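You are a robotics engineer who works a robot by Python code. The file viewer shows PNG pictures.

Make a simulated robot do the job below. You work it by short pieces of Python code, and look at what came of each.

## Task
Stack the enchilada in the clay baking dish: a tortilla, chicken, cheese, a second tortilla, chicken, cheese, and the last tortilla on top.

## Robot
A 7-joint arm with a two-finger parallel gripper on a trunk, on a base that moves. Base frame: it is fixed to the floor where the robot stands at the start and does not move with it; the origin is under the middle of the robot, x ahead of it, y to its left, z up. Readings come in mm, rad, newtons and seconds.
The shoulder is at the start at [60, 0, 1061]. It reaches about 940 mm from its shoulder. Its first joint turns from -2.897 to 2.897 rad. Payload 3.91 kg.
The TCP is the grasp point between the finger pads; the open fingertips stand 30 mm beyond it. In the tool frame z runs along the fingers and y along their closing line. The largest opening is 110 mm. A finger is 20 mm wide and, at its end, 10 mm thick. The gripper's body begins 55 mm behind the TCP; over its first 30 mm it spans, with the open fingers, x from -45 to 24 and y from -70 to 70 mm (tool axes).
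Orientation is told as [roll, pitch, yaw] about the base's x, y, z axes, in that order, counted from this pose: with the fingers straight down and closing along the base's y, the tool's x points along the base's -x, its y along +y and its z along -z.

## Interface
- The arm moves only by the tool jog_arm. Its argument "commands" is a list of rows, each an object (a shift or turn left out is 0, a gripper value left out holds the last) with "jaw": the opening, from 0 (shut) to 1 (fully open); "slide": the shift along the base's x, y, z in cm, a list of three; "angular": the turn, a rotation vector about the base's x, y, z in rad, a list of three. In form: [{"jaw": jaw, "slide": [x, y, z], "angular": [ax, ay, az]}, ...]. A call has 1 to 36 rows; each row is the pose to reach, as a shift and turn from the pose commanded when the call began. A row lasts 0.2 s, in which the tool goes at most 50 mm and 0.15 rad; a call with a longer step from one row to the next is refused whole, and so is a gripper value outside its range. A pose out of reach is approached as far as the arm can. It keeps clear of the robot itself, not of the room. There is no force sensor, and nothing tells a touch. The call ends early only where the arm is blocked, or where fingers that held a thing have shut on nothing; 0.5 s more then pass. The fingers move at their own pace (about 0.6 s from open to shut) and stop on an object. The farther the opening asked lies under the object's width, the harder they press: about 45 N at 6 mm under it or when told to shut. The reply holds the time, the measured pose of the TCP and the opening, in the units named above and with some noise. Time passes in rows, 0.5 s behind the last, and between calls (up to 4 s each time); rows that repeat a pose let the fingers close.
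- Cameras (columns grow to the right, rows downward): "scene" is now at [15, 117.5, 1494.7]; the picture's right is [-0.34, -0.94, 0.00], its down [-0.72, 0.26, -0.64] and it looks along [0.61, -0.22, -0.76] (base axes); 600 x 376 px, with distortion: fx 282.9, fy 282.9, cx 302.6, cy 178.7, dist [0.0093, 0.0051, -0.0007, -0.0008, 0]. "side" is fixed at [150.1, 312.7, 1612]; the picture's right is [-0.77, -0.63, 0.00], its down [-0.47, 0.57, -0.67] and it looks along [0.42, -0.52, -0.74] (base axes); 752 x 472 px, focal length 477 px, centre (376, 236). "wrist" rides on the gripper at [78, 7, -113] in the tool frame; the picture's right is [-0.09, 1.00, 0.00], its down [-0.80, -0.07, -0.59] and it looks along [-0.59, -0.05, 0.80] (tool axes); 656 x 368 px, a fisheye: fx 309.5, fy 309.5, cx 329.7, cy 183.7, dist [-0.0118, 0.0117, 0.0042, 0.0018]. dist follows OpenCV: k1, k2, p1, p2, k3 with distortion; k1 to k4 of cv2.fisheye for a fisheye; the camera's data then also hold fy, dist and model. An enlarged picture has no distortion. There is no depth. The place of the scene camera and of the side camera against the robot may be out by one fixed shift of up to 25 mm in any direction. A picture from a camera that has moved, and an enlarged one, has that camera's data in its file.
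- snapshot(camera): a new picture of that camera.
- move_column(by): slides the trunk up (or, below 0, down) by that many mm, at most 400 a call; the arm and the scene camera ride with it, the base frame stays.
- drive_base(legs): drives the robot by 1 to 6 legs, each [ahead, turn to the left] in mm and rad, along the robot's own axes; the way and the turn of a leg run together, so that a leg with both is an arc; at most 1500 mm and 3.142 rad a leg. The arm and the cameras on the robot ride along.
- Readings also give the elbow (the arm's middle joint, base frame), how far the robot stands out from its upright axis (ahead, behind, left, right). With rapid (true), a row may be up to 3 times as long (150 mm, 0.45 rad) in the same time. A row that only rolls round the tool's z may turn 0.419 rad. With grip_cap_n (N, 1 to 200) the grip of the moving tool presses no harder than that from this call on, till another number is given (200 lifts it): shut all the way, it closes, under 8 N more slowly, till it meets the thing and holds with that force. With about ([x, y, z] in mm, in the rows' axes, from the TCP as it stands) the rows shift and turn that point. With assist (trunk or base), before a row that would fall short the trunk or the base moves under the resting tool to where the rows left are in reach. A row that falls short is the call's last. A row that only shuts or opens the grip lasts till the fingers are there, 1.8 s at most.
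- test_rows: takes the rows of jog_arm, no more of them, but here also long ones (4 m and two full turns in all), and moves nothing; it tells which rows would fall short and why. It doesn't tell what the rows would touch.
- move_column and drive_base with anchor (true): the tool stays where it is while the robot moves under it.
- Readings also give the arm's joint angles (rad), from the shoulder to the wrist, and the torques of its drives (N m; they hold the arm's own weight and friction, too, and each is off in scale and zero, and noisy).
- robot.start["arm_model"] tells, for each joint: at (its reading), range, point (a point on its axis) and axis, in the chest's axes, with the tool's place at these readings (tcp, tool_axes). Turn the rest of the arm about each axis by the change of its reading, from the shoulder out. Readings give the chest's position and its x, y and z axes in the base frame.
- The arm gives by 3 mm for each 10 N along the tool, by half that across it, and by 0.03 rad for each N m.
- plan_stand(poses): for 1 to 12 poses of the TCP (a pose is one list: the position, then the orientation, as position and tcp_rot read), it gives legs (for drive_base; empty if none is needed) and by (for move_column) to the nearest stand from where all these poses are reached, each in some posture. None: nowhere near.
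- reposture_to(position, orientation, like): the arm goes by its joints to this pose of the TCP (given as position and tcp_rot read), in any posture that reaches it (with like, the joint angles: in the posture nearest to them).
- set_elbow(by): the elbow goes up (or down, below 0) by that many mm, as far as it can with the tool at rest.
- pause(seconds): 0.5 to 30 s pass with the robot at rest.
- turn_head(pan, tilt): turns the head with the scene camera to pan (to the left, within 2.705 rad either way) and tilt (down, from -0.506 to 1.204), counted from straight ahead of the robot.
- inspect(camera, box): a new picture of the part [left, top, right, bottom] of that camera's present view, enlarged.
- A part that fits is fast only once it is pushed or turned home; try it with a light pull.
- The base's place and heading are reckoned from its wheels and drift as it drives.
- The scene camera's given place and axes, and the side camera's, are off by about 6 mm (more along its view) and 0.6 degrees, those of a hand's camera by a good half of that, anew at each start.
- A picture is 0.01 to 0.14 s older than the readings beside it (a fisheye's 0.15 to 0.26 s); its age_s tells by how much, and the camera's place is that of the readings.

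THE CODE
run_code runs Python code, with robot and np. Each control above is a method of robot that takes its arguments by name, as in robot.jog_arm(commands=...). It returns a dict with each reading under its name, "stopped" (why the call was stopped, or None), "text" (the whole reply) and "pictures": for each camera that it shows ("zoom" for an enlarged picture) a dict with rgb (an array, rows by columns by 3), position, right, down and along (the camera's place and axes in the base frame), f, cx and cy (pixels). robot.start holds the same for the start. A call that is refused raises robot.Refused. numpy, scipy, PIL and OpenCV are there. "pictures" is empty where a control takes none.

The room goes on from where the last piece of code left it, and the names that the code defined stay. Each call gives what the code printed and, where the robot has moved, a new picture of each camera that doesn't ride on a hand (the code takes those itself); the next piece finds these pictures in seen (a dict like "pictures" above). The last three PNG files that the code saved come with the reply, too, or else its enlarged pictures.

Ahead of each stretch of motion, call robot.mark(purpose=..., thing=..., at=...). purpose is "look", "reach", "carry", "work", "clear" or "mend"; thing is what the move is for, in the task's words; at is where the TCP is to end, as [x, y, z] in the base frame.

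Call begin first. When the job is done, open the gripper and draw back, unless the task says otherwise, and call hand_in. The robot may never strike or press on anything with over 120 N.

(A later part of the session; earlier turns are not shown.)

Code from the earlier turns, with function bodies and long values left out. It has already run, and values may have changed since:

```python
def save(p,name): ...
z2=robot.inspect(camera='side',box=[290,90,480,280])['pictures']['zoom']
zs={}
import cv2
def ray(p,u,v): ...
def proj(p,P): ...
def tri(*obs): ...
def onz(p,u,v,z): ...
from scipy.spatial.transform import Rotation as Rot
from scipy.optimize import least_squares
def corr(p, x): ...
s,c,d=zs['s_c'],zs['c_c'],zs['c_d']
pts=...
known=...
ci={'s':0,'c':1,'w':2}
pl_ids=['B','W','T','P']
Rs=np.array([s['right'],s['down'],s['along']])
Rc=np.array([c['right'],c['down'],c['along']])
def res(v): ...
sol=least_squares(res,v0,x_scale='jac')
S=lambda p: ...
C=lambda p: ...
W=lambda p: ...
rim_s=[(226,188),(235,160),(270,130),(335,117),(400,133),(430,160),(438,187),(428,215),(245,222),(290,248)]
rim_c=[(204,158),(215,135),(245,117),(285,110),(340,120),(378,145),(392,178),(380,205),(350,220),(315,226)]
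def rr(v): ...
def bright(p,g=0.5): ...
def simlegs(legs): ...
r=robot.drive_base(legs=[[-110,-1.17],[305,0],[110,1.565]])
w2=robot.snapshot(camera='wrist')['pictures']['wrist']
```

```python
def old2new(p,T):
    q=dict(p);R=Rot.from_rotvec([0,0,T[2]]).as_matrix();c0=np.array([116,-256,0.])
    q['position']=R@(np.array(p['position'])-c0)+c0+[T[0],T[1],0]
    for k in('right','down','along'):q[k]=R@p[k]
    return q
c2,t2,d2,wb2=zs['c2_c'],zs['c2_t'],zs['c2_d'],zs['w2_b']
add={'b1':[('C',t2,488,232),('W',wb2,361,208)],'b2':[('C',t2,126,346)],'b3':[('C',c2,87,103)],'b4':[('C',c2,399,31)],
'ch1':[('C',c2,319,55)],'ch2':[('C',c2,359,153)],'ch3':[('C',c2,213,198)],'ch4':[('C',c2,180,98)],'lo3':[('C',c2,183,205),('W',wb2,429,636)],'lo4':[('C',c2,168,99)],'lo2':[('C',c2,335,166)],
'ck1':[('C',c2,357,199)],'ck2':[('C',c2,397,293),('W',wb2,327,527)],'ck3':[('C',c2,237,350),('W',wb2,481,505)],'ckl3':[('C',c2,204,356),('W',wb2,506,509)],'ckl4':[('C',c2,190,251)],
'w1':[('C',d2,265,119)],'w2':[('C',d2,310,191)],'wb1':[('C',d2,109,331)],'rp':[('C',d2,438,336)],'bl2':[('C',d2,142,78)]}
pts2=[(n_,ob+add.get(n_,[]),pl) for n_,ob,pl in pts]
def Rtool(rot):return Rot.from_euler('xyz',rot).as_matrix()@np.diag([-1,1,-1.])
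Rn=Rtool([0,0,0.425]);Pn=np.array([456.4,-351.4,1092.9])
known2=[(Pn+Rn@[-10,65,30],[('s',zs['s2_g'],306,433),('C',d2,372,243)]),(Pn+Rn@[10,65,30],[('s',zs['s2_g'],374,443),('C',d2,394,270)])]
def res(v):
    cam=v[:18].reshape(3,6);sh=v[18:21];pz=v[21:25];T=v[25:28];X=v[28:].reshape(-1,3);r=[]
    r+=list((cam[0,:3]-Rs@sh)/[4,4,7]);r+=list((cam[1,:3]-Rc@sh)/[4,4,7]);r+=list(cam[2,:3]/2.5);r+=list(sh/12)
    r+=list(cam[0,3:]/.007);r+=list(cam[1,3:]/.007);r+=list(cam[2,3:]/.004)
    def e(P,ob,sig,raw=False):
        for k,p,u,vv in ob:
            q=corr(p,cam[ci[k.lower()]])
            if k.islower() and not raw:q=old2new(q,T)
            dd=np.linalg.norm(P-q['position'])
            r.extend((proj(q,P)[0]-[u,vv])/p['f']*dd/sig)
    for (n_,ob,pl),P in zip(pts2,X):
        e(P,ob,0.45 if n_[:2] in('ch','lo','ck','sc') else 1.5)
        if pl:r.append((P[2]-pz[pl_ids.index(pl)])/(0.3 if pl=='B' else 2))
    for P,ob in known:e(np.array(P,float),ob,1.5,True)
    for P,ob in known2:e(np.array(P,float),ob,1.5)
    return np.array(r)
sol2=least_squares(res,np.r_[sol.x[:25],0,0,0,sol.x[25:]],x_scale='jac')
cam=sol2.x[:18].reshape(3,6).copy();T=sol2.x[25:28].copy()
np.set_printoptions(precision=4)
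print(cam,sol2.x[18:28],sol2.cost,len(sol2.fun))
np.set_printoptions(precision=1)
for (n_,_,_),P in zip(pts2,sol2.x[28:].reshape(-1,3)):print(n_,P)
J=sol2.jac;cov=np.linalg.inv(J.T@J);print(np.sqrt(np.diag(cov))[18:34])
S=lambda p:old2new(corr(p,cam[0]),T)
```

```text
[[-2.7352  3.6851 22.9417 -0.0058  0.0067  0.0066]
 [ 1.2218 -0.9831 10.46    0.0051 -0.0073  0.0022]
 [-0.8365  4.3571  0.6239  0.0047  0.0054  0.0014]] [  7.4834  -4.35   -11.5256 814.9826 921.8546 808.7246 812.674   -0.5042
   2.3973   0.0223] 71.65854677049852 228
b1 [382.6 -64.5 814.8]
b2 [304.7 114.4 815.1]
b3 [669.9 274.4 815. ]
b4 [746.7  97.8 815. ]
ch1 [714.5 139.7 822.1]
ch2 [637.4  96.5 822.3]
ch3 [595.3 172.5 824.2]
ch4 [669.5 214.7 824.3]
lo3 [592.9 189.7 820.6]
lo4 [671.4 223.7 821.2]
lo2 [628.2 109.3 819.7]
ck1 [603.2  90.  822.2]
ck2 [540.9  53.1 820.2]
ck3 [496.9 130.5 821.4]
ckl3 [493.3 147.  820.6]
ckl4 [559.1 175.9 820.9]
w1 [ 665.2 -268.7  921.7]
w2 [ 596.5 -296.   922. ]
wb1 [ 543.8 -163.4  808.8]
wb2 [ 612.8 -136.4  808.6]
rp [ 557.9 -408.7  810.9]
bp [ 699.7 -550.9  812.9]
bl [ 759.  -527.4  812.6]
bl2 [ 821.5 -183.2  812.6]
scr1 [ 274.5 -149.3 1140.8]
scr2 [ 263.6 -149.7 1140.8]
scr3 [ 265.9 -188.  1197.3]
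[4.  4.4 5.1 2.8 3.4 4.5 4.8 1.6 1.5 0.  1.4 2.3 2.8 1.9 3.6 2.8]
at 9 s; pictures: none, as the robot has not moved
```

```python
YAW=0.419
n=np.array([np.cos(YAW),np.sin(YAW),0]);t=np.array([-n[1],n[0],0]);ez=np.array([0,0,1.])
NT=np.array([n,t,ez])
nt=lambda P:np.array(P)@NT.T
xy=lambda Q:np.array(Q,float)@NT
o=np.array([nt(onz(C(t2),u,v,825)) for u,v in [(174,165),(190,110),(240,60),(325,36),(395,62),(426,130),(405,205),(340,255),(290,264),(220,245),(185,205)]]);print(o)
def circ(o):
    so=least_squares(lambda v:np.linalg.norm(o[:,:2]-v[:2],axis=1)-v[2],np.r_[o[:,:2].mean(0),70]);return so.x,so.fun
print(circ(o))
print(circ(np.array([nt(onz(C(t2),u,v,823)) for u,v in [(153,180),(165,135),(200,88),(165,220),(200,255),(260,270)]])))
print(circ(np.array([nt(onz(C(t2),u,v,820)) for u,v in [(133,190),(150,135),(190,85),(150,238),(190,272),(235,280)]])))
for (n_,_,_),P in zip(pts2,sol2.x[28:].reshape(-1,3)):print(n_,nt(P))
rim_c2=[(256,108),(268,72),(300,52),(345,42),(400,46),(435,57),(312,187),(350,203),(460,204),(495,185)]
def rr(v):
    return [np.linalg.norm(onz(p,u,vv,v[2])[:2]-v[:2])-v[3] for p,rim in((S(z2),rim_s),(old2new(C(d),T),rim_c),(C(d2),rim_c2)) for u,vv in rim]
so=least_squares(rr,[780,-420,840,100]);print(so.x,nt(so.x[:3]),so.fun)
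print(nt(r['position']))
```

```text
[[ 414.2  -56.   825. ]
 [ 446.2  -69.3  825. ]
 [ 470.1 -102.1  825. ]
 [ 469.8 -153.4  825. ]
 [ 438.2 -189.   825. ]
 [ 388.6 -195.2  825. ]
 [ 348.1 -172.8  825. ]
 [ 331.9 -133.1  825. ]
 [ 335.8 -106.9  825. ]
 [ 358.7  -73.3  825. ]
 [ 388.   -58.6  825. ]]
(array([ 403.7, -127. ,   71.1]), array([ 0.7,  0.6, -0.1,  0.1, -0.1, -1.2,  1. ,  1. , -0.2, -1. , -0.9]))
(array([ 402.8, -110.5,   66.7]), array([ 0.8, -0.5,  0. , -0.2, -0.4,  0.2]))
(array([ 403.5, -101.1,   69.1]), array([ 0.8, -1.3,  0.6, -0.1,  0.4, -0.4]))
b1 [ 323.3 -214.6  814.8]
b2 [324.9 -19.5 815.1]
b3 [723.6 -21.9 815. ]
b4 [ 721.9 -214.4  815. ]
ch1 [ 709.6 -163.1  822.1]
ch2 [ 621.5 -171.2  822.3]
ch3 [614.  -84.6 824.2]
ch4 [699.  -76.3 824.3]
lo3 [618.8 -67.9 820.6]
lo4 [704.3 -68.8 821.2]
lo2 [ 618.3 -155.7  819.7]
ck1 [ 587.6 -163.2  822.2]
ck2 [ 515.7 -171.6  820.2]
ck3 [507.1 -82.9 821.4]
ckl3 [510.4 -66.3 820.6]
ckl4 [582.4 -66.8 820.9]
w1 [ 498.4 -516.1  921.7]
w2 [ 424.4 -513.1  922. ]
wb1 [ 430.3 -370.5  808.8]
wb2 [ 504.3 -373.9  808.6]
rp [ 343.4 -600.3  810.9]
bp [ 415.1 -787.9  812.9]
bl [ 478.8 -790.6  812.6]
bl2 [ 675.9 -501.5  812.6]
scr1 [ 190.  -248.  1140.8]
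scr2 [ 179.9 -244.  1140.8]
scr3 [ 166.4 -279.9 1197.3]
[ 754.7 -384.4  838.5  104.5] [ 533.  -658.2  838.5] [ 0.6 -1.4 -0.8 -1.6 -1.8 -1.   0.9  2.7 -0.6  2.3  1.   0.3  0.3  2.3
  2.1  0.2 -0.2  1.5  0.   1.  -0.1  1.8 -1.  -1.9 -0.7  0.7 -2.4 -3.7
 -2.   1.6]
[ 274.1 -506.  1092.9]
at 9 s; pictures: none, as the robot has not moved
```

```python
from scipy.interpolate import PchipInterpolator
class St:pass
st=St();st.p=nt(r['position']);st.R=Rot.from_euler('xyz',r['tcp_rot']);st.w=110.
def RR(roll=0,pitch=0,yaw=0):
    # roll about n, pitch about t, yaw about z (table axes)
    return Rot.from_rotvec(ez*(YAW+yaw))*Rot.from_euler('xyz',[roll,pitch,0])
def send(P,Rs_=None,Ws=None,test=False,**kw):
    rows=[]
    for i,p in enumerate(P):
        row={'slide':[float(x) for x in xy(np.array(p)-st.p)/10]}
        if Rs_ is not None:row['angular']=[float(x) for x in (Rs_[i]*st.R.inv()).as_rotvec()]
        if Ws is not None:row['jaw']=float(np.clip(Ws[i]/110,0,1))
        rows.append(row)
    if test:return robot.test_rows(commands=rows)
    r=robot.jog_arm(commands=rows,**kw)
    st.p=np.array(P[-1],float)
    if Rs_ is not None:st.R=Rs_[-1]
    if Ws is not None:st.w=Ws[-1]
    st.r=r;rep(r);return r
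def rep(r):
    e=(RR().inv()*Rot.from_euler('xyz',r['tcp_rot'])).as_euler('xyz')
    print('cmd',st.p,'meas',nt(r['position']),'rot',[round(float(x),3) for x in e],'w',r['gripper_width'],'stop',r['stopped'],'tq',list(np.round(r['joint torques'],2).tolist()),'chest',r['chest position'][2])
def plan(wps,R=None,w=None,step=40,N=None):
    Q=np.array([st.p]+[np.array(x,float) for x in wps]);s_=np.r_[0,np.cumsum(np.maximum(np.linalg.norm(np.diff(Q,axis=0),axis=1),1e-3))]
    rv=np.zeros(3) if R is None else (R*st.R.inv()).as_rotvec()
    if N is None:N=int(max(2,np.ceil(1.35*s_[-1]/step),np.ceil(1.35*np.linalg.norm(rv)/0.13)))
    u=np.arange(1,N+1)/N;u=0.4*u+0.6*(3*u**2-2*u**3)
    P=PchipInterpolator(s_,Q)(u*s_[-1])
    return P,[Rot.from_rotvec(rv*k)*st.R for k in u],None if w is None else [st.w+(w-st.w)*k for k in u]
def go(wps,R=None,w=None,step=40,N=None,**kw):
    return send(*plan(wps,R,w,step,N),**kw)
def mark(purpose,thing,q):robot.mark(purpose=purpose,thing=thing,at=[float(x) for x in xy(q)])
print(send([[403,-175,940],[403,-175,850],[403,-175,1080],[533,-690,1080],[533,-700,840],[533,-690,1080],[665,-150,1000],[665,-150,845]],[RR()]*8,test=True)['text'])
mark('reach','tortilla',[403,-175,930])
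go([[403,-175,930]],R=RR(),w=56)
wA=robot.snapshot(camera='wrist')['pictures']['wrist'];save(wA,'a.png')
wAz=robot.inspect(camera='wrist',box=[240,60,520,240])['pictures']['zoom'];save(wAz,'b.png')
```

```text
every row is in reach
cmd [ 403. -175.  930.] meas [ 405.2 -174.   930.1] rot [0.002, 0.002, 0.003] w 55.1 stop None tq [0.43, -13.12, 0.95, -4.84, 0.1, 0.07, -0.07] chest 1060.1
at 12 s; pictures: scene, side, a.png, b.png
```

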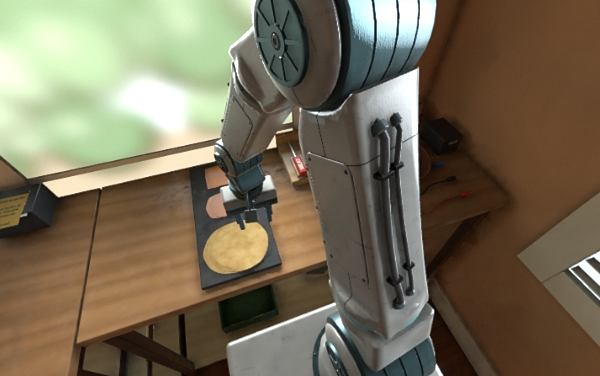

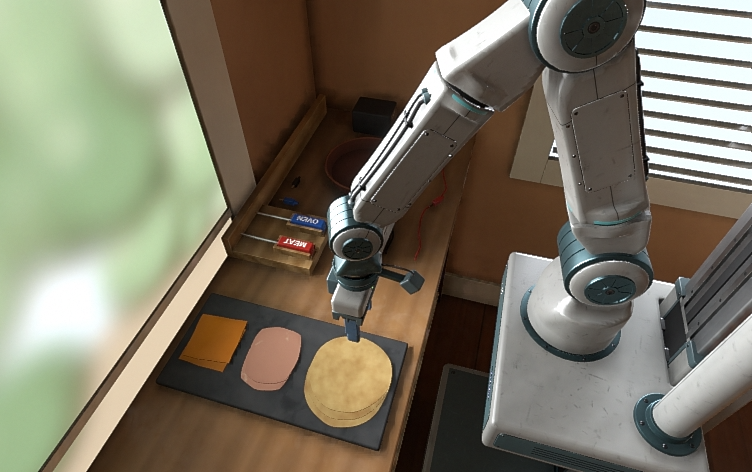

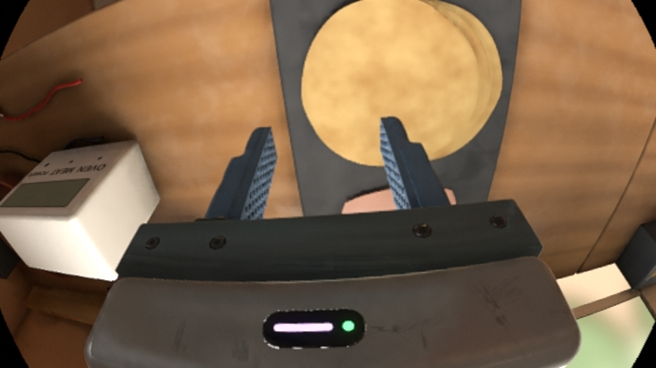

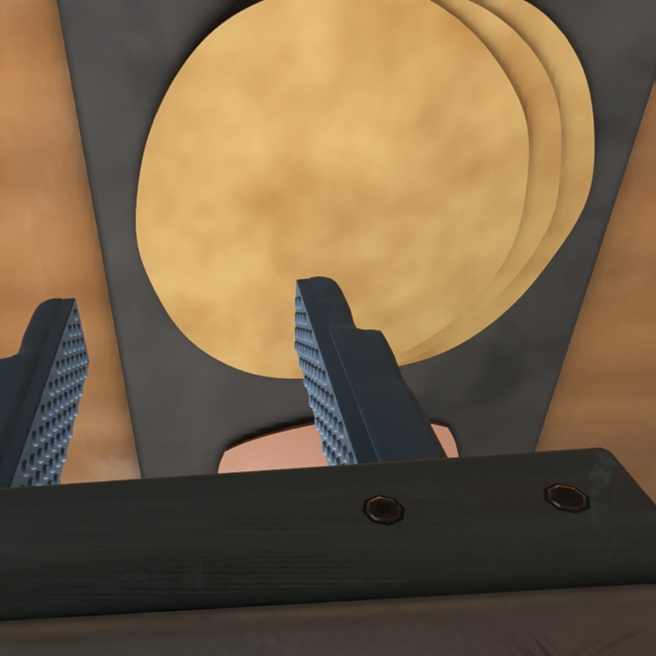

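```python
for z in (815,820,825,830):
    o=np.array([nt(onz(W(wAz),u,v,z)) for u,v in [(136,220),(150,130),(200,42),(260,2),(165,315),(230,368),(285,378),(529,160),(505,75),(450,10),(500,255)]])
    print(z,circ(o)[0],'edge',o[:,1].min(),'board',[nt(onz(W(wAz),u,v,z))[1].round(1) for u,v in [(56,0),(141,475),(656,82),(537,450)]], 'ck2',nt(onz(W(wAz),226,449,z)),'ckl3',nt(onz(W(wAz),449,428,z)))
Pm=np.array(st.r['position']);Rm=Rtool(st.r['tcp_rot'])
print(proj(W(wAz),[Pm+Rm@[a_,b_*27.6,30] for a_ in(10,-10) for b_ in (-1,1)]))
print(proj(wAz,[Pm+Rm@[a_,b_*27.6,30] for a_ in(10,-10) for b_ in (-1,1)]))
print(tri((W(wAz),226,449),(S(s),665,151),(C(c2),397,293),(W(wb2),327,527)))
print(tri((W(wAz),449,428),(S(s),562,417),(C(c2),204,356),(W(wb2),506,509)))
g1=robot.inspect(camera='side',box=[300,290,425,370])['pictures']['zoom'];save(g1,'a.png')
g2=robot.inspect(camera='scene',box=[205,185,305,250])['pictures']['zoom'];save(g2,'b.png')
for p in (S(g1),C(g2)):print(proj(p,[Pm+Rm@[a_,37.6,30] for a_ in(10,-10)]))
```

```text
815 [ 410.5 -124.9   73. ] edge -196.1483553863068 board [np.float64(-211.5), np.float64(-211.3), np.float64(-15.9), np.float64(-16.0)] ck2 [ 520.2 -167.9  815. ] ckl3 [516.6 -61.4 815. ]
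820 [ 408.8 -125.9   71.5] edge -195.57316486580223 board [np.float64(-210.6), np.float64(-210.4), np.float64(-19.2), np.float64(-19.4)] ck2 [ 516.1 -167.9  820. ] ckl3 [512.5 -63.7 820. ]
825 [ 407.1 -126.8   69.9] edge -194.99797434529762 board [np.float64(-209.7), np.float64(-209.5), np.float64(-22.6), np.float64(-22.7)] ck2 [ 511.9 -167.9  825. ] ckl3 [508.5 -66.1 825. ]
830 [ 405.3 -127.8   68.3] edge -194.42278382479304 board [np.float64(-208.8), np.float64(-208.6), np.float64(-25.9), np.float64(-26.1)] ck2 [ 507.8 -168.   830. ] ckl3 [504.4 -68.4 830. ]
[[ 86.7 293.1]
 [302.6 275.5]
 [100.3 359.7]
 [301.2 344.4]]
[[ 87.3 307.5]
 [302.6 290.3]
 [101.  372.7]
 [301.2 357.8]]
(array([540.5,  54.2, 820.3]), [2.5, 1.2, 0.6, 1.2])
(array([493. , 147.6, 821.2]), [1.4, 0.5, 0.8, 1.0])
[[338.4 334.5]
 [269.  316.8]]
[[212.5 263.3]
 [203.2 223.4]]
at 12 s; pictures: a.png, b.png
```

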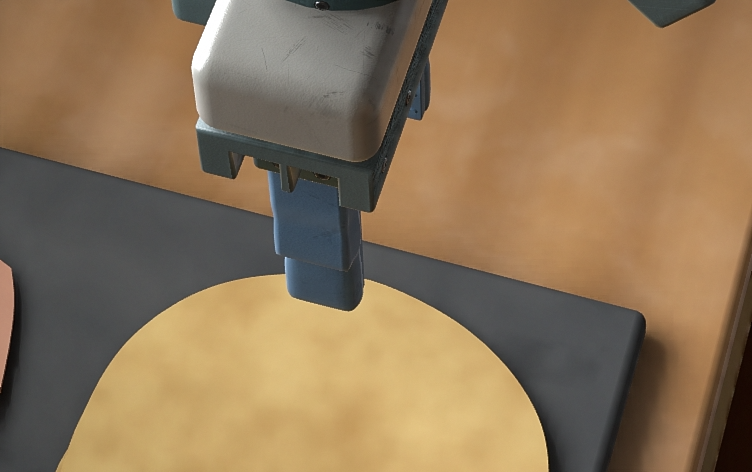

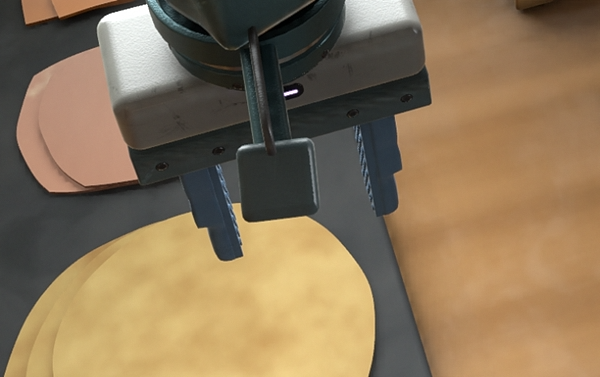

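```python
mark('reach','tortilla',[403,-175,857])
go([[402,-176,863]],R=RR(roll=0.06),w=50)
for i in range(4):
    q=robot.snapshot(camera='wrist');print(q.keys(),q['pictures']['wrist']['position'])
wB=q['pictures']['wrist']
wBz=robot.inspect(camera='wrist',box=[235,60,435,220])['pictures']['zoom'];save(wBz,'a.png')
g1=robot.inspect(camera='side',box=[290,310,415,390])['pictures']['zoom'];save(g1,'b.png')
g2=robot.inspect(camera='scene',box=[200,205,300,270])['pictures']['zoom'];save(g2,'c.png')
```

```text
cmd [ 402. -176.  863.] meas [ 404.6 -175.6  862.5] rot [0.062, 0.001, 0.002] w 49.1 stop None tq [0.16, -14.23, 1.36, -3.48, 0.04, 0.07, -0.07] chest 1060.1
dict_keys(['stopped', 'text', 'taken', 'pictures']) [367.1 -28.5 974.8]
dict_keys(['stopped', 'text', 'taken', 'pictures']) [367.1 -28.5 974.8]
dict_keys(['stopped', 'text', 'taken', 'pictures']) [367.1 -28.5 974.8]
dict_keys(['stopped', 'text', 'taken', 'pictures']) [367.1 -28.5 974.8]
at 14 s; pictures: scene, side, a.png, b.png, c.png
```

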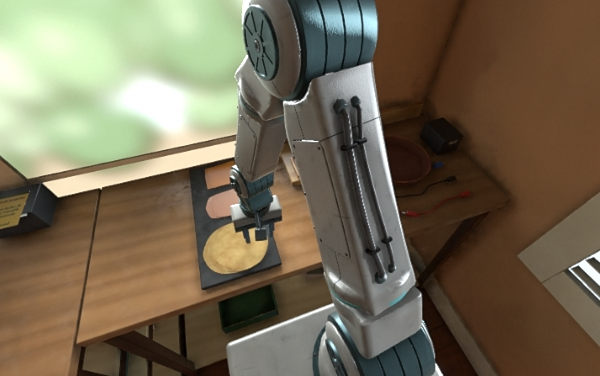

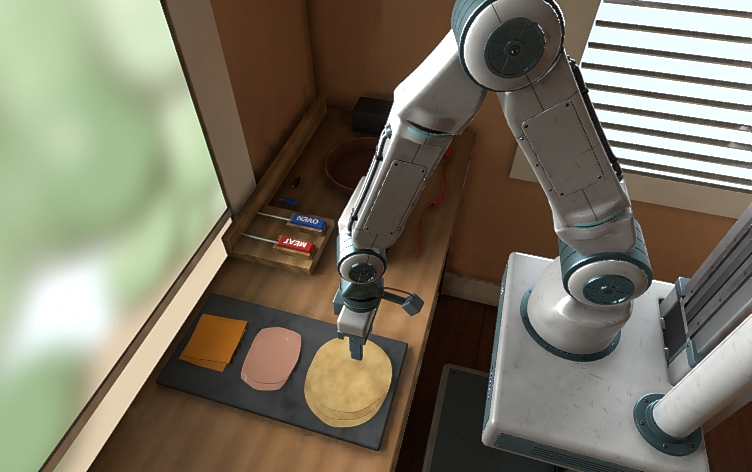

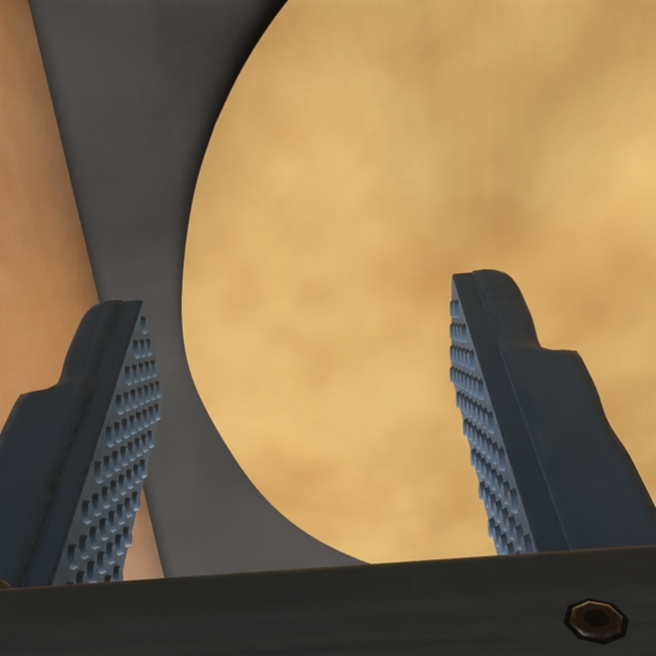

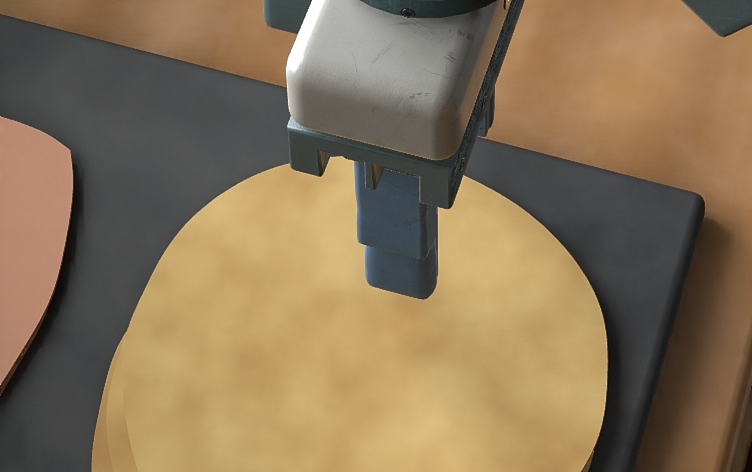

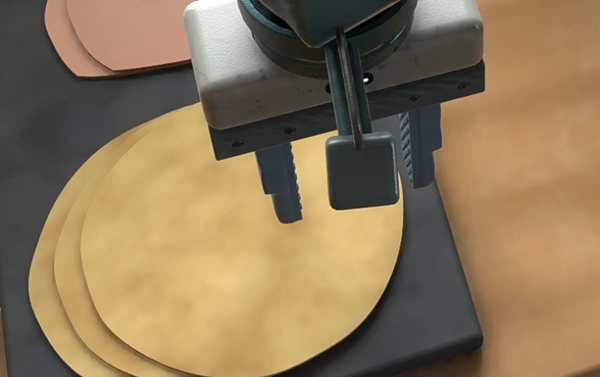

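```python
def ortho(p,n0,n1,t0,t1,z,res_=0.5):
    ns=np.arange(n1,n0,-res_);ts=np.arange(t1,t0,-res_)
    G=np.stack(list(np.meshgrid(ns,ts,indexing='ij'))+[np.full((len(ns),len(ts)),float(z))],-1)
    uv=proj(p,xy(G.reshape(-1,3))).reshape(len(ns),len(ts),2).astype(np.float32)
    return cv2.remap(np.asarray(p['rgb']).astype(np.uint8),uv[...,0],uv[...,1],cv2.INTER_LINEAR)
def feat(im):
    g=im.astype(np.float32);g=g[...,1]/(g[...,0]+5)+g[...,2]/(g[...,0]+5)
    return cv2.GaussianBlur(g,(0,0),2)-cv2.GaussianBlur(g,(0,0),16)
for z in (820,825,830):
    A=feat(ortho(W(wA),365,470,-205,-70,z));B=feat(ortho(W(wB),365,470,-205,-70,z))
    mB=ortho(W(wB),365,470,-205,-70,z);save({'rgb':np.hstack([mB,ortho(W(wA),365,470,-205,-70,z)])},'a.png')
    m=cv2.erode((mB[...,0]>150).astype(np.uint8),np.ones((15,15)))
    def f2(im):
        g=im.astype(np.float32);g=g[...,1]/(g[...,0]+5)+g[...,2]/(g[...,0]+5);mm=cv2.erode((mB[...,0]>150).astype(np.uint8),np.ones((9,9))).astype(np.float32)
        return cv2.GaussianBlur(g*mm,(0,0),2)/(cv2.GaussianBlur(mm,(0,0),2)+1e-4)-cv2.GaussianBlur(g*mm,(0,0),16)/(cv2.GaussianBlur(mm,(0,0),16)+1e-4)
    try:
        cc,M=cv2.findTransformECC(f2(ortho(W(wA),365,470,-205,-70,z)),f2(mB),np.eye(2,3,dtype=np.float32),cv2.MOTION_AFFINE,(3,100,1e-6),m,1)
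        print(z,cc,np.round(M,4).tolist())
    except Exception as ex:print(z,'fail')
save(wB,'b.png')
```

```text
820 0.97855766884946 [[0.9958000183105469, -0.0038999998942017555, 2.0606000423431396], [0.006300000008195639, 0.9912999868392944, 0.36390000581741333]]
825 0.977391949398561 [[0.9847999811172485, -0.004100000020116568, 4.640900135040283], [0.006800000090152025, 0.9836000204086304, 2.9144999980926514]]
830 0.9742313995114811 [[0.9746999740600586, -0.008999999612569809, 7.701000213623047], [0.005499999970197678, 0.9742000102996826, 6.015699863433838]]
at 14 s; pictures: a.png, b.png
```

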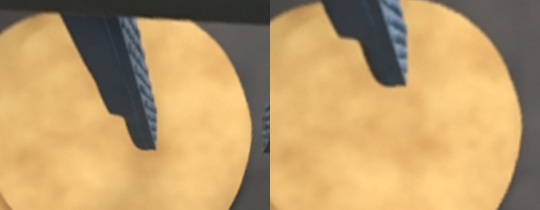

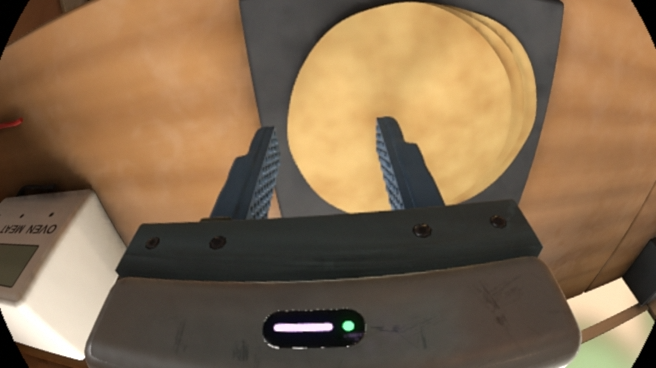

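```python
AM=robot.start['arm_model']
def fk(r):
    q=np.array(r['joint angles'])-AM['at'];P=np.array(AM['point'],float);A=np.array(AM['axis'],float);tcp=np.array(AM['tcp'],float)
    for i in range(7):
        R=Rot.from_rotvec(A[i]/np.linalg.norm(A[i])*q[i]).as_matrix()
        P[i+1:]=(P[i+1:]-P[i])@R.T+P[i];A[i+1:]=A[i+1:]@R.T;tcp=R@(tcp-P[i])+P[i]
    return tcp,np.cross(A,tcp-P)/1000
def force(r,r0):
    J=fk(r)[1];dt=np.array(r['joint torques'])-r0['joint torques']
    return -(J[:,2]@dt)/(J[:,2]@J[:,2])
r0=st.r
for z in (856,853.5,851,848.5):
    r=send([[402,-176,z]]);F=force(r,r0);print('F',F,fk(r)[0])
    if F>3.0 or r['position'][2]-z>1.2:break
wBz=robot.inspect(camera='wrist',box=[235,60,435,220])['pictures']['zoom'];save(wBz,'a.png')
```

```text
cmd [ 402. -176.  856.] meas [ 403.4 -174.3  856.2] rot [0.062, 0.001, 0.003] w 49.1 stop None tq [-0.21, -14.4, 0.74, -3.46, -0.02, 0.0, -0.01] chest 1060.1
F -0.24968114364528662 [ 400.6  105.4 -204.9]
cmd [ 402.  -176.   853.5] meas [ 403.4 -177.8  853.4] rot [0.062, 0.001, 0.003] w 49.1 stop None tq [0.21, -14.57, 1.04, -3.6, 0.06, 0.06, -0.04] chest 1060.1
F -0.8691417583102005 [ 401.7  103.9 -207.1]
cmd [ 402. -176.  851.] meas [ 404.1 -176.4  851.1] rot [0.062, 0.001, 0.003] w 49.1 stop None tq [-0.3, -14.78, 0.8, -3.36, 0.01, 0.01, -0.01] chest 1060.1
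F -1.0848865110092105 [ 401.8  104.  -209.2]
cmd [ 402.  -176.   848.5] meas [ 402.7 -176.8  847.5] rot [0.062, -0.001, 0.002] w 49.1 stop None tq [-0.45, -14.52, 0.77, -3.53, -0.03, -0.01, 0.01] chest 1060.1
F -0.6202422211630626 [ 401.3  104.8 -212.1]
at 16 s; pictures: scene, side, a.png
```

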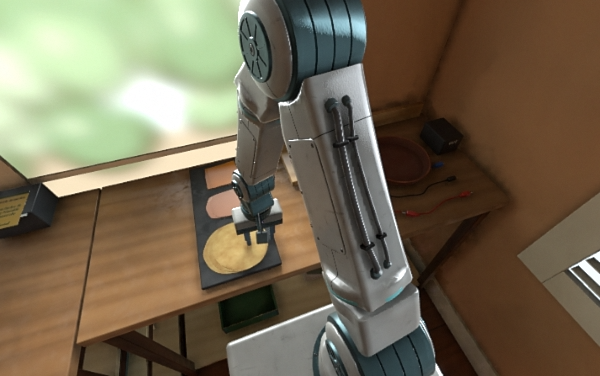

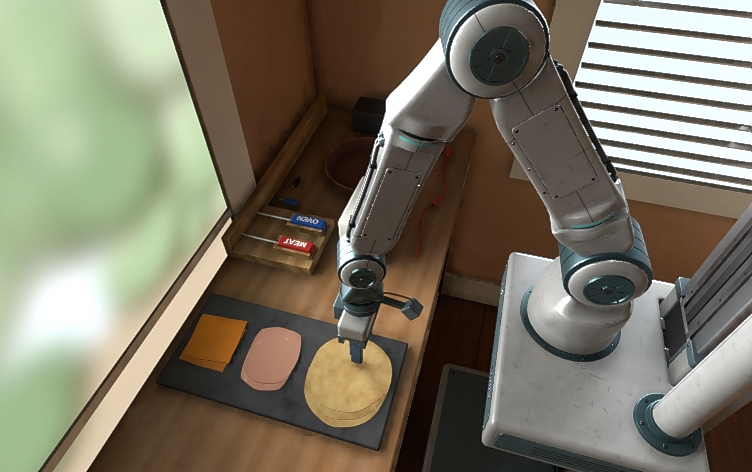

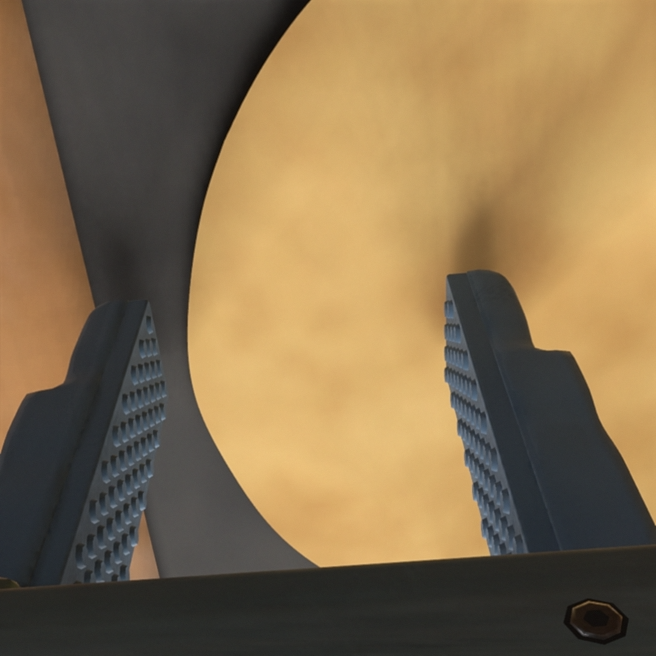

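```python
r0=st.r
for z in (846.5,845,843.5,842):
    r=send([[402,-176,z]]);F=force(r,r0);print('F',F,fk(r)[0])
    if F>3.0 or fk(r)[0][2]+1060.4-z>1.2:break
def wz(name='a.png',box=[235,60,435,220]):
    p=robot.inspect(camera='wrist',box=box)['pictures']['zoom'];save(p,name);return p
def look(cam_,q,half,name,g=1):
    p=robot.snapshot(camera=cam_)['pictures'][cam_];pc=S(p) if cam_=='side' else C(p)
    u,v=proj(pc,xy(q))[0];H,Wd=p['rgb'].shape[:2]
    u=np.clip(u,half,Wd-half);v=np.clip(v,half*.63,H-half*.63)
    z=robot.inspect(camera=cam_,box=[int(u-half),int(v-half*.63),int(u+half),int(v+half*.63)])['pictures']['zoom'];save(bright(z,g),name);return S(z) if cam_=='side' else C(z)
wCz=wz();look('side',[403,-150,825],65,'b.png');look('scene',[403,-150,825],50,'c.png')
```

```text
cmd [ 402.  -176.   846.5] meas [ 403.4 -176.8  846.5] rot [0.062, -0.001, 0.002] w 49.1 stop None tq [-0.2, -14.79, 0.87, -3.53, -0.01, 0.01, -0.02] chest 1060.1
F -0.6815300300030398 [ 401.6  104.2 -214.3]
cmd [ 402. -176.  845.] meas [ 404.1 -177.2  843.9] rot [0.062, -0.001, 0.003] w 49.1 stop None tq [0.58, -14.86, 1.23, -2.95, 0.04, 0.09, -0.07] chest 1060.1
F -0.37830149133471735 [ 400.7  103.7 -215.6]
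cmd [ 402.  -176.   843.5] meas [ 404.  -177.   843.4] rot [0.065, -0.001, 0.003] w 49.1 stop None tq [0.62, -13.92, 1.05, -2.72, 0.08, 0.2, -0.09] chest 1060.2
F 2.190354418776434 [ 401.7  103.8 -216. ]
cmd [ 402. -176.  842.] meas [ 403.  -177.3  844.6] rot [0.067, -0.003, 0.001] w 49.3 stop None tq [0.25, -12.73, 0.92, -1.1, 0.01, 0.61, -0.12] chest 1060.2
F 6.733826392901658 [ 400.8  103.  -216.5]
at 17 s; pictures: scene, side, a.png, b.png, c.png
```

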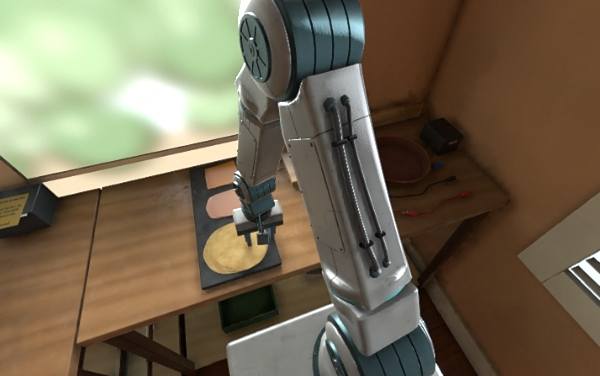

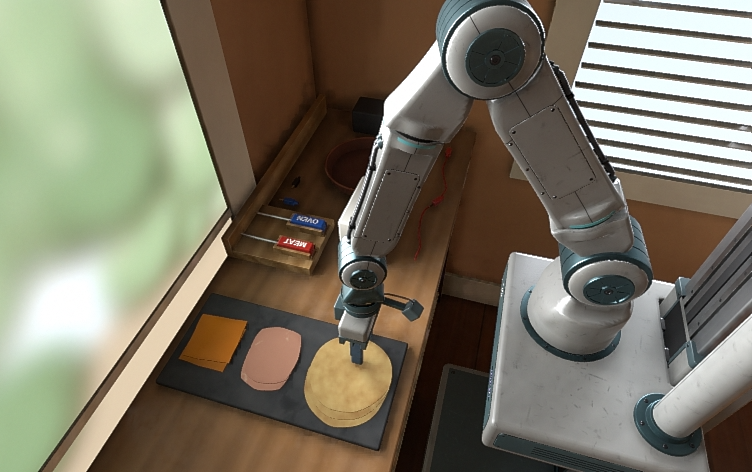

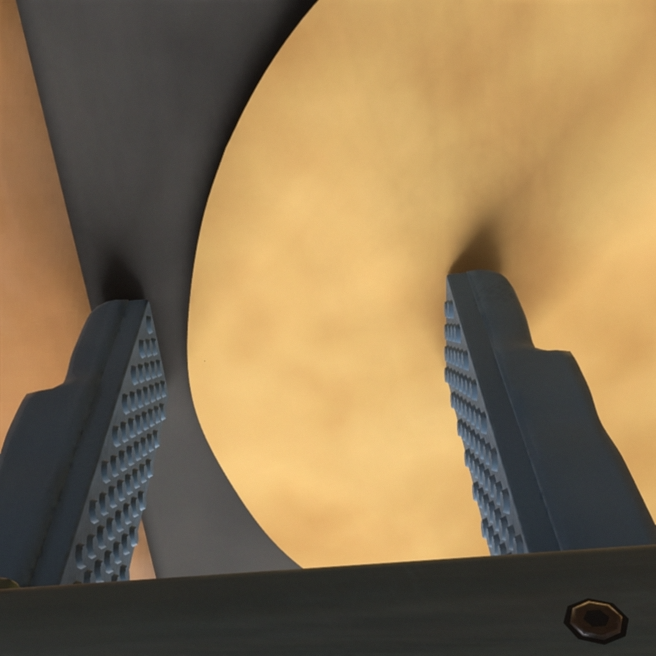

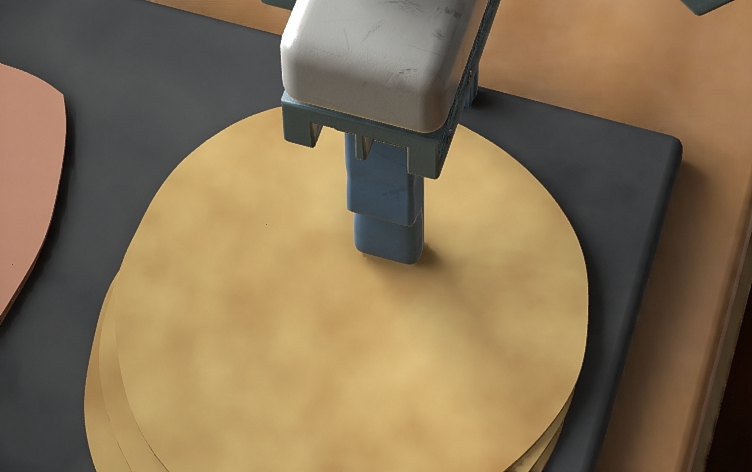

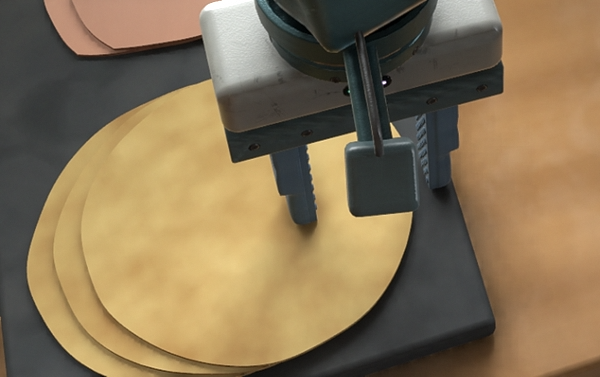

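```python
mark('reach','tortilla',[403,-170,843])
go([[402,-168.5,843.2]],w=33,N=4,grip_cap_n=15)
print(force(st.r,r0))
wz();look('side',[403,-150,825],65,'b.png');look('scene',[403,-150,825],50,'c.png');
```

```text
cmd [ 402.  -168.5  843.2] meas [ 401.8 -168.7  845.2] rot [0.069, -0.006, -0.003] w 32.1 stop None tq [0.23, -12.07, 0.17, -2.38, -0.06, 0.29, -0.05] chest 1060.2
7.225811536119524
at 19 s; pictures: scene, side, a.png, b.png, c.png
```

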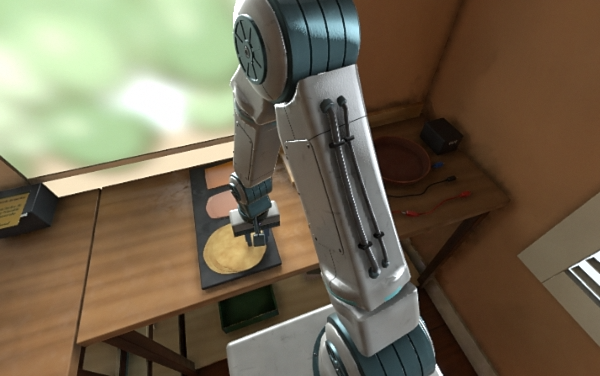

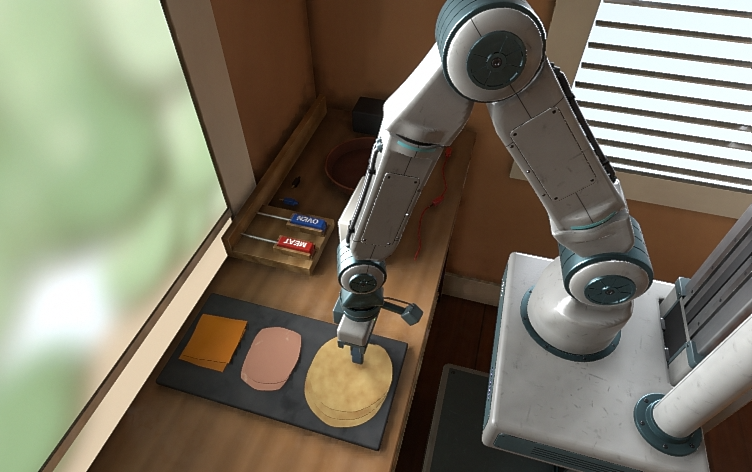

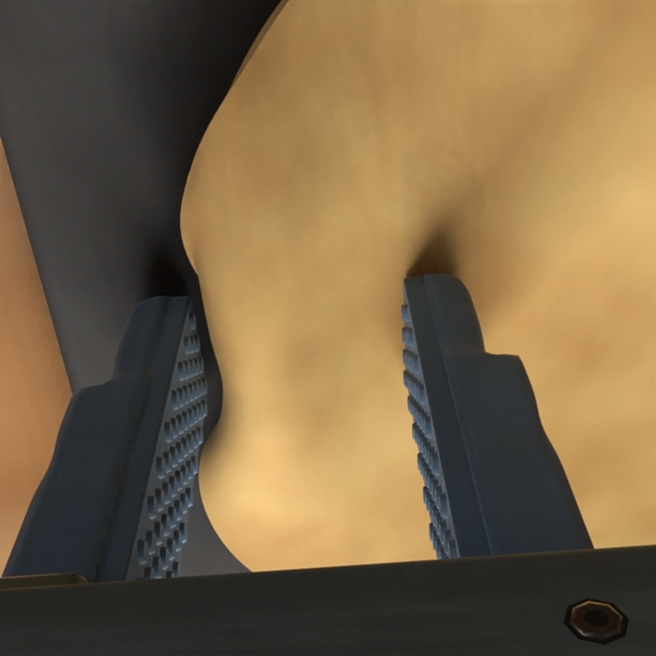

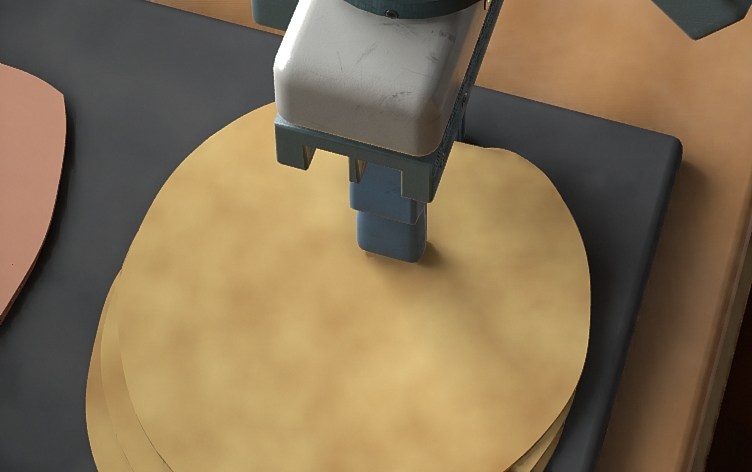

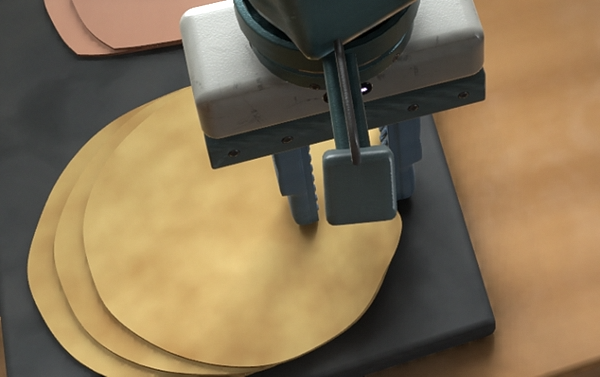

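```python
go([[402,-176.5,844.8]],w=17,N=4)
print(force(st.r,r0))
wz();look('side',[403,-150,825],65,'b.png');look('scene',[403,-150,825],50,'c.png');
```

```text
cmd [ 402.  -176.5  844.8] meas [ 402.8 -177.1  846.8] rot [0.065, 0.0, 0.001] w 15.1 stop None tq [-0.63, -13.43, 0.27, -2.52, 0.02, 0.14, 0.04] chest 1060.1
3.78211483236479
at 20 s; pictures: scene, side, a.png, b.png, c.png
```

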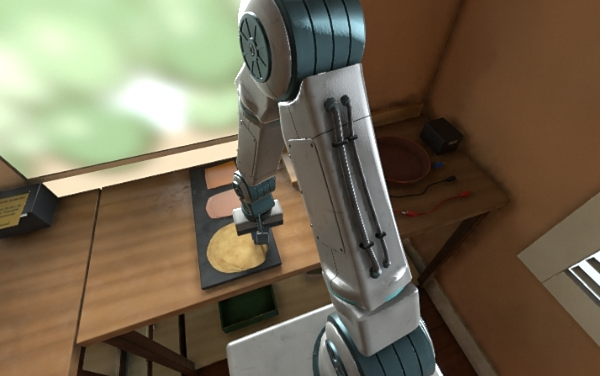

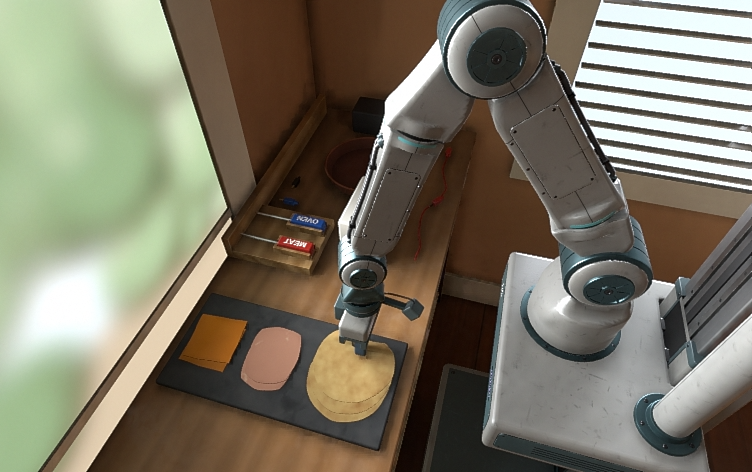

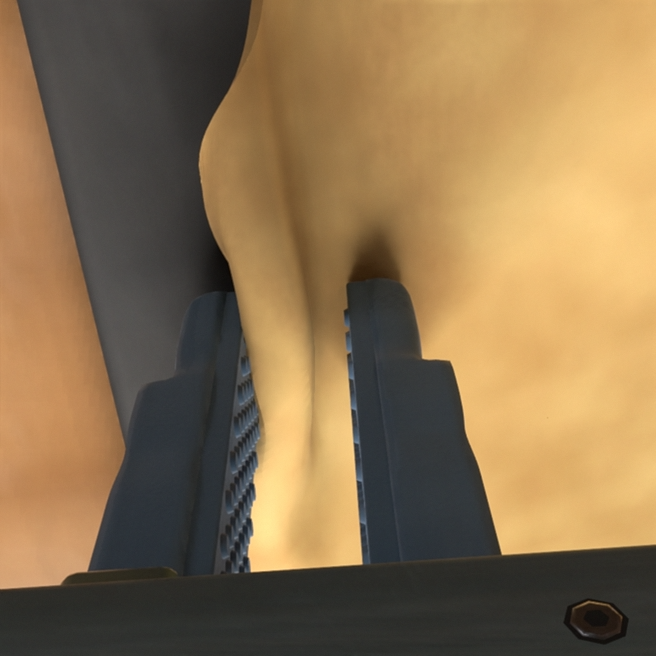

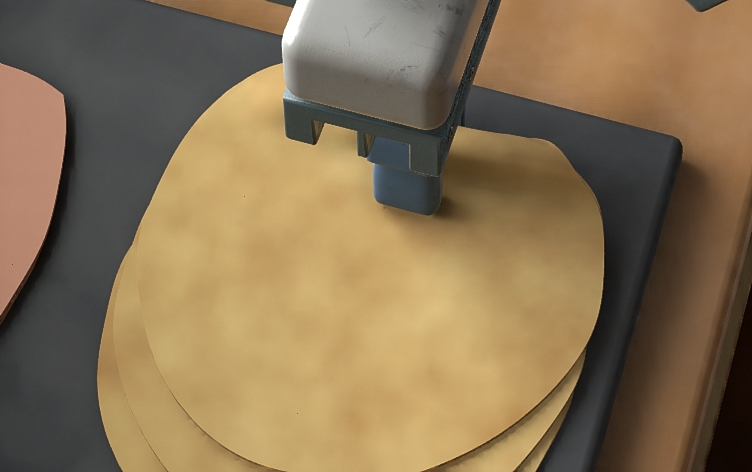

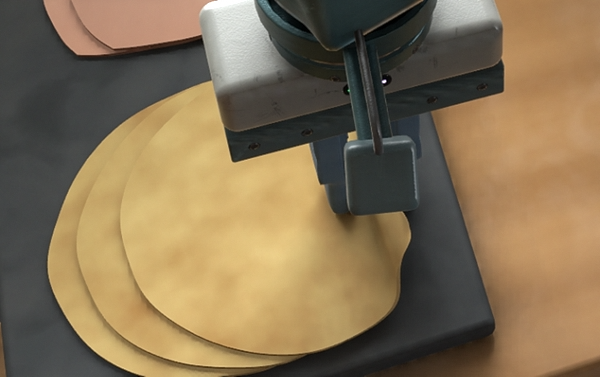

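```python
send([[402,-177.5,848.5],[402,-179,850],[402,-179,850]],None,[14,0,0])
mark('carry','tortilla',[403,-170,885])
go([[402,-174,885]],N=3)
wz();look('side',[403,-140,835],75,'b.png');look('scene',[403,-150,835],55,'c.png');
```

```text
cmd [ 402. -179.  850.] meas [ 403.1 -179.6  851.1] rot [0.064, 0.001, 0.001] w 6.1 stop None tq [0.13, -14.67, 1.14, -3.75, 0.07, 0.12, -0.06] chest 1060.1
cmd [ 402. -174.  885.] meas [ 402.4 -175.8  885.3] rot [0.064, 0.001, 0.001] w 5.8 stop None tq [0.52, -13.26, 1.2, -4.45, 0.1, 0.06, -0.07] chest 1060.1
at 22 s; pictures: scene, side, a.png, b.png, c.png
```

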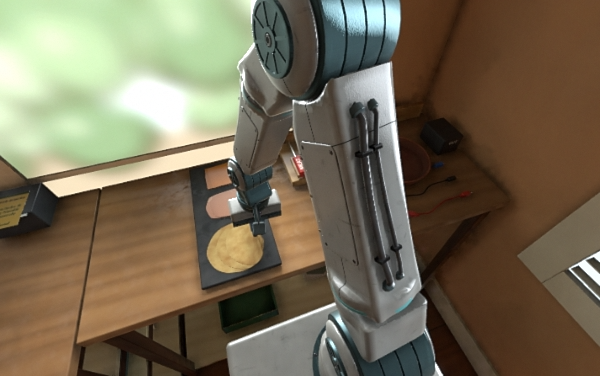

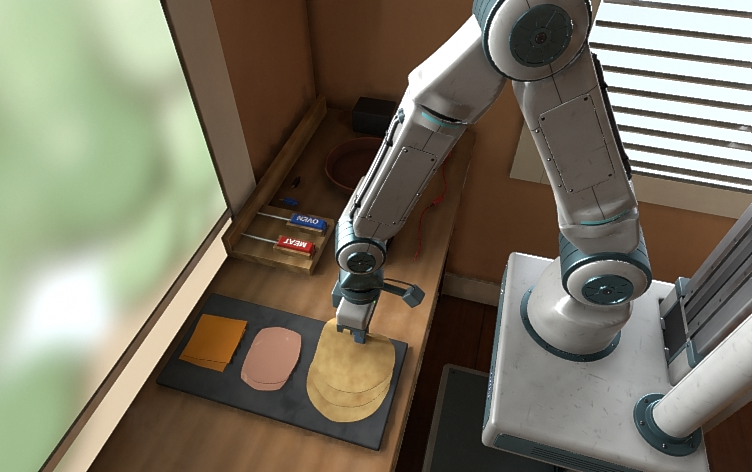

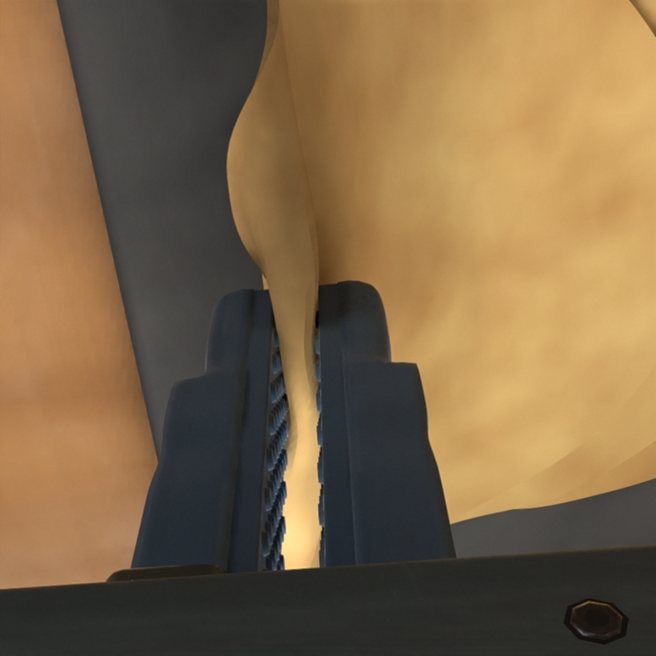

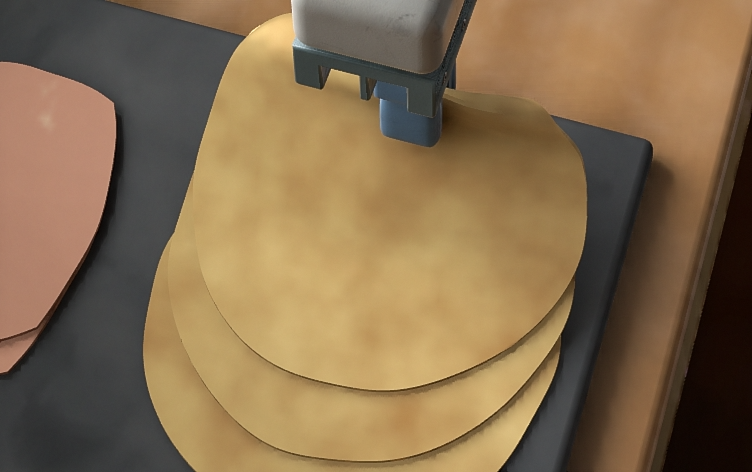

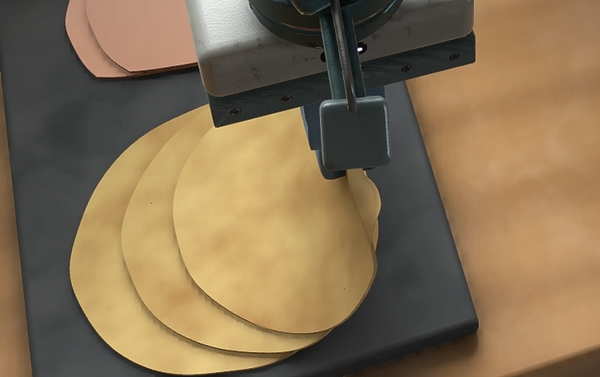

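```python
save(robot.snapshot(camera='wrist')['pictures']['wrist'],'a.png')
wz('b.png',[270,0,400,140]);pp=look('scene',[380,-170,835],25,'c.png',0.8);
```

```text
at 22 s; pictures: a.png, b.png, c.png
```

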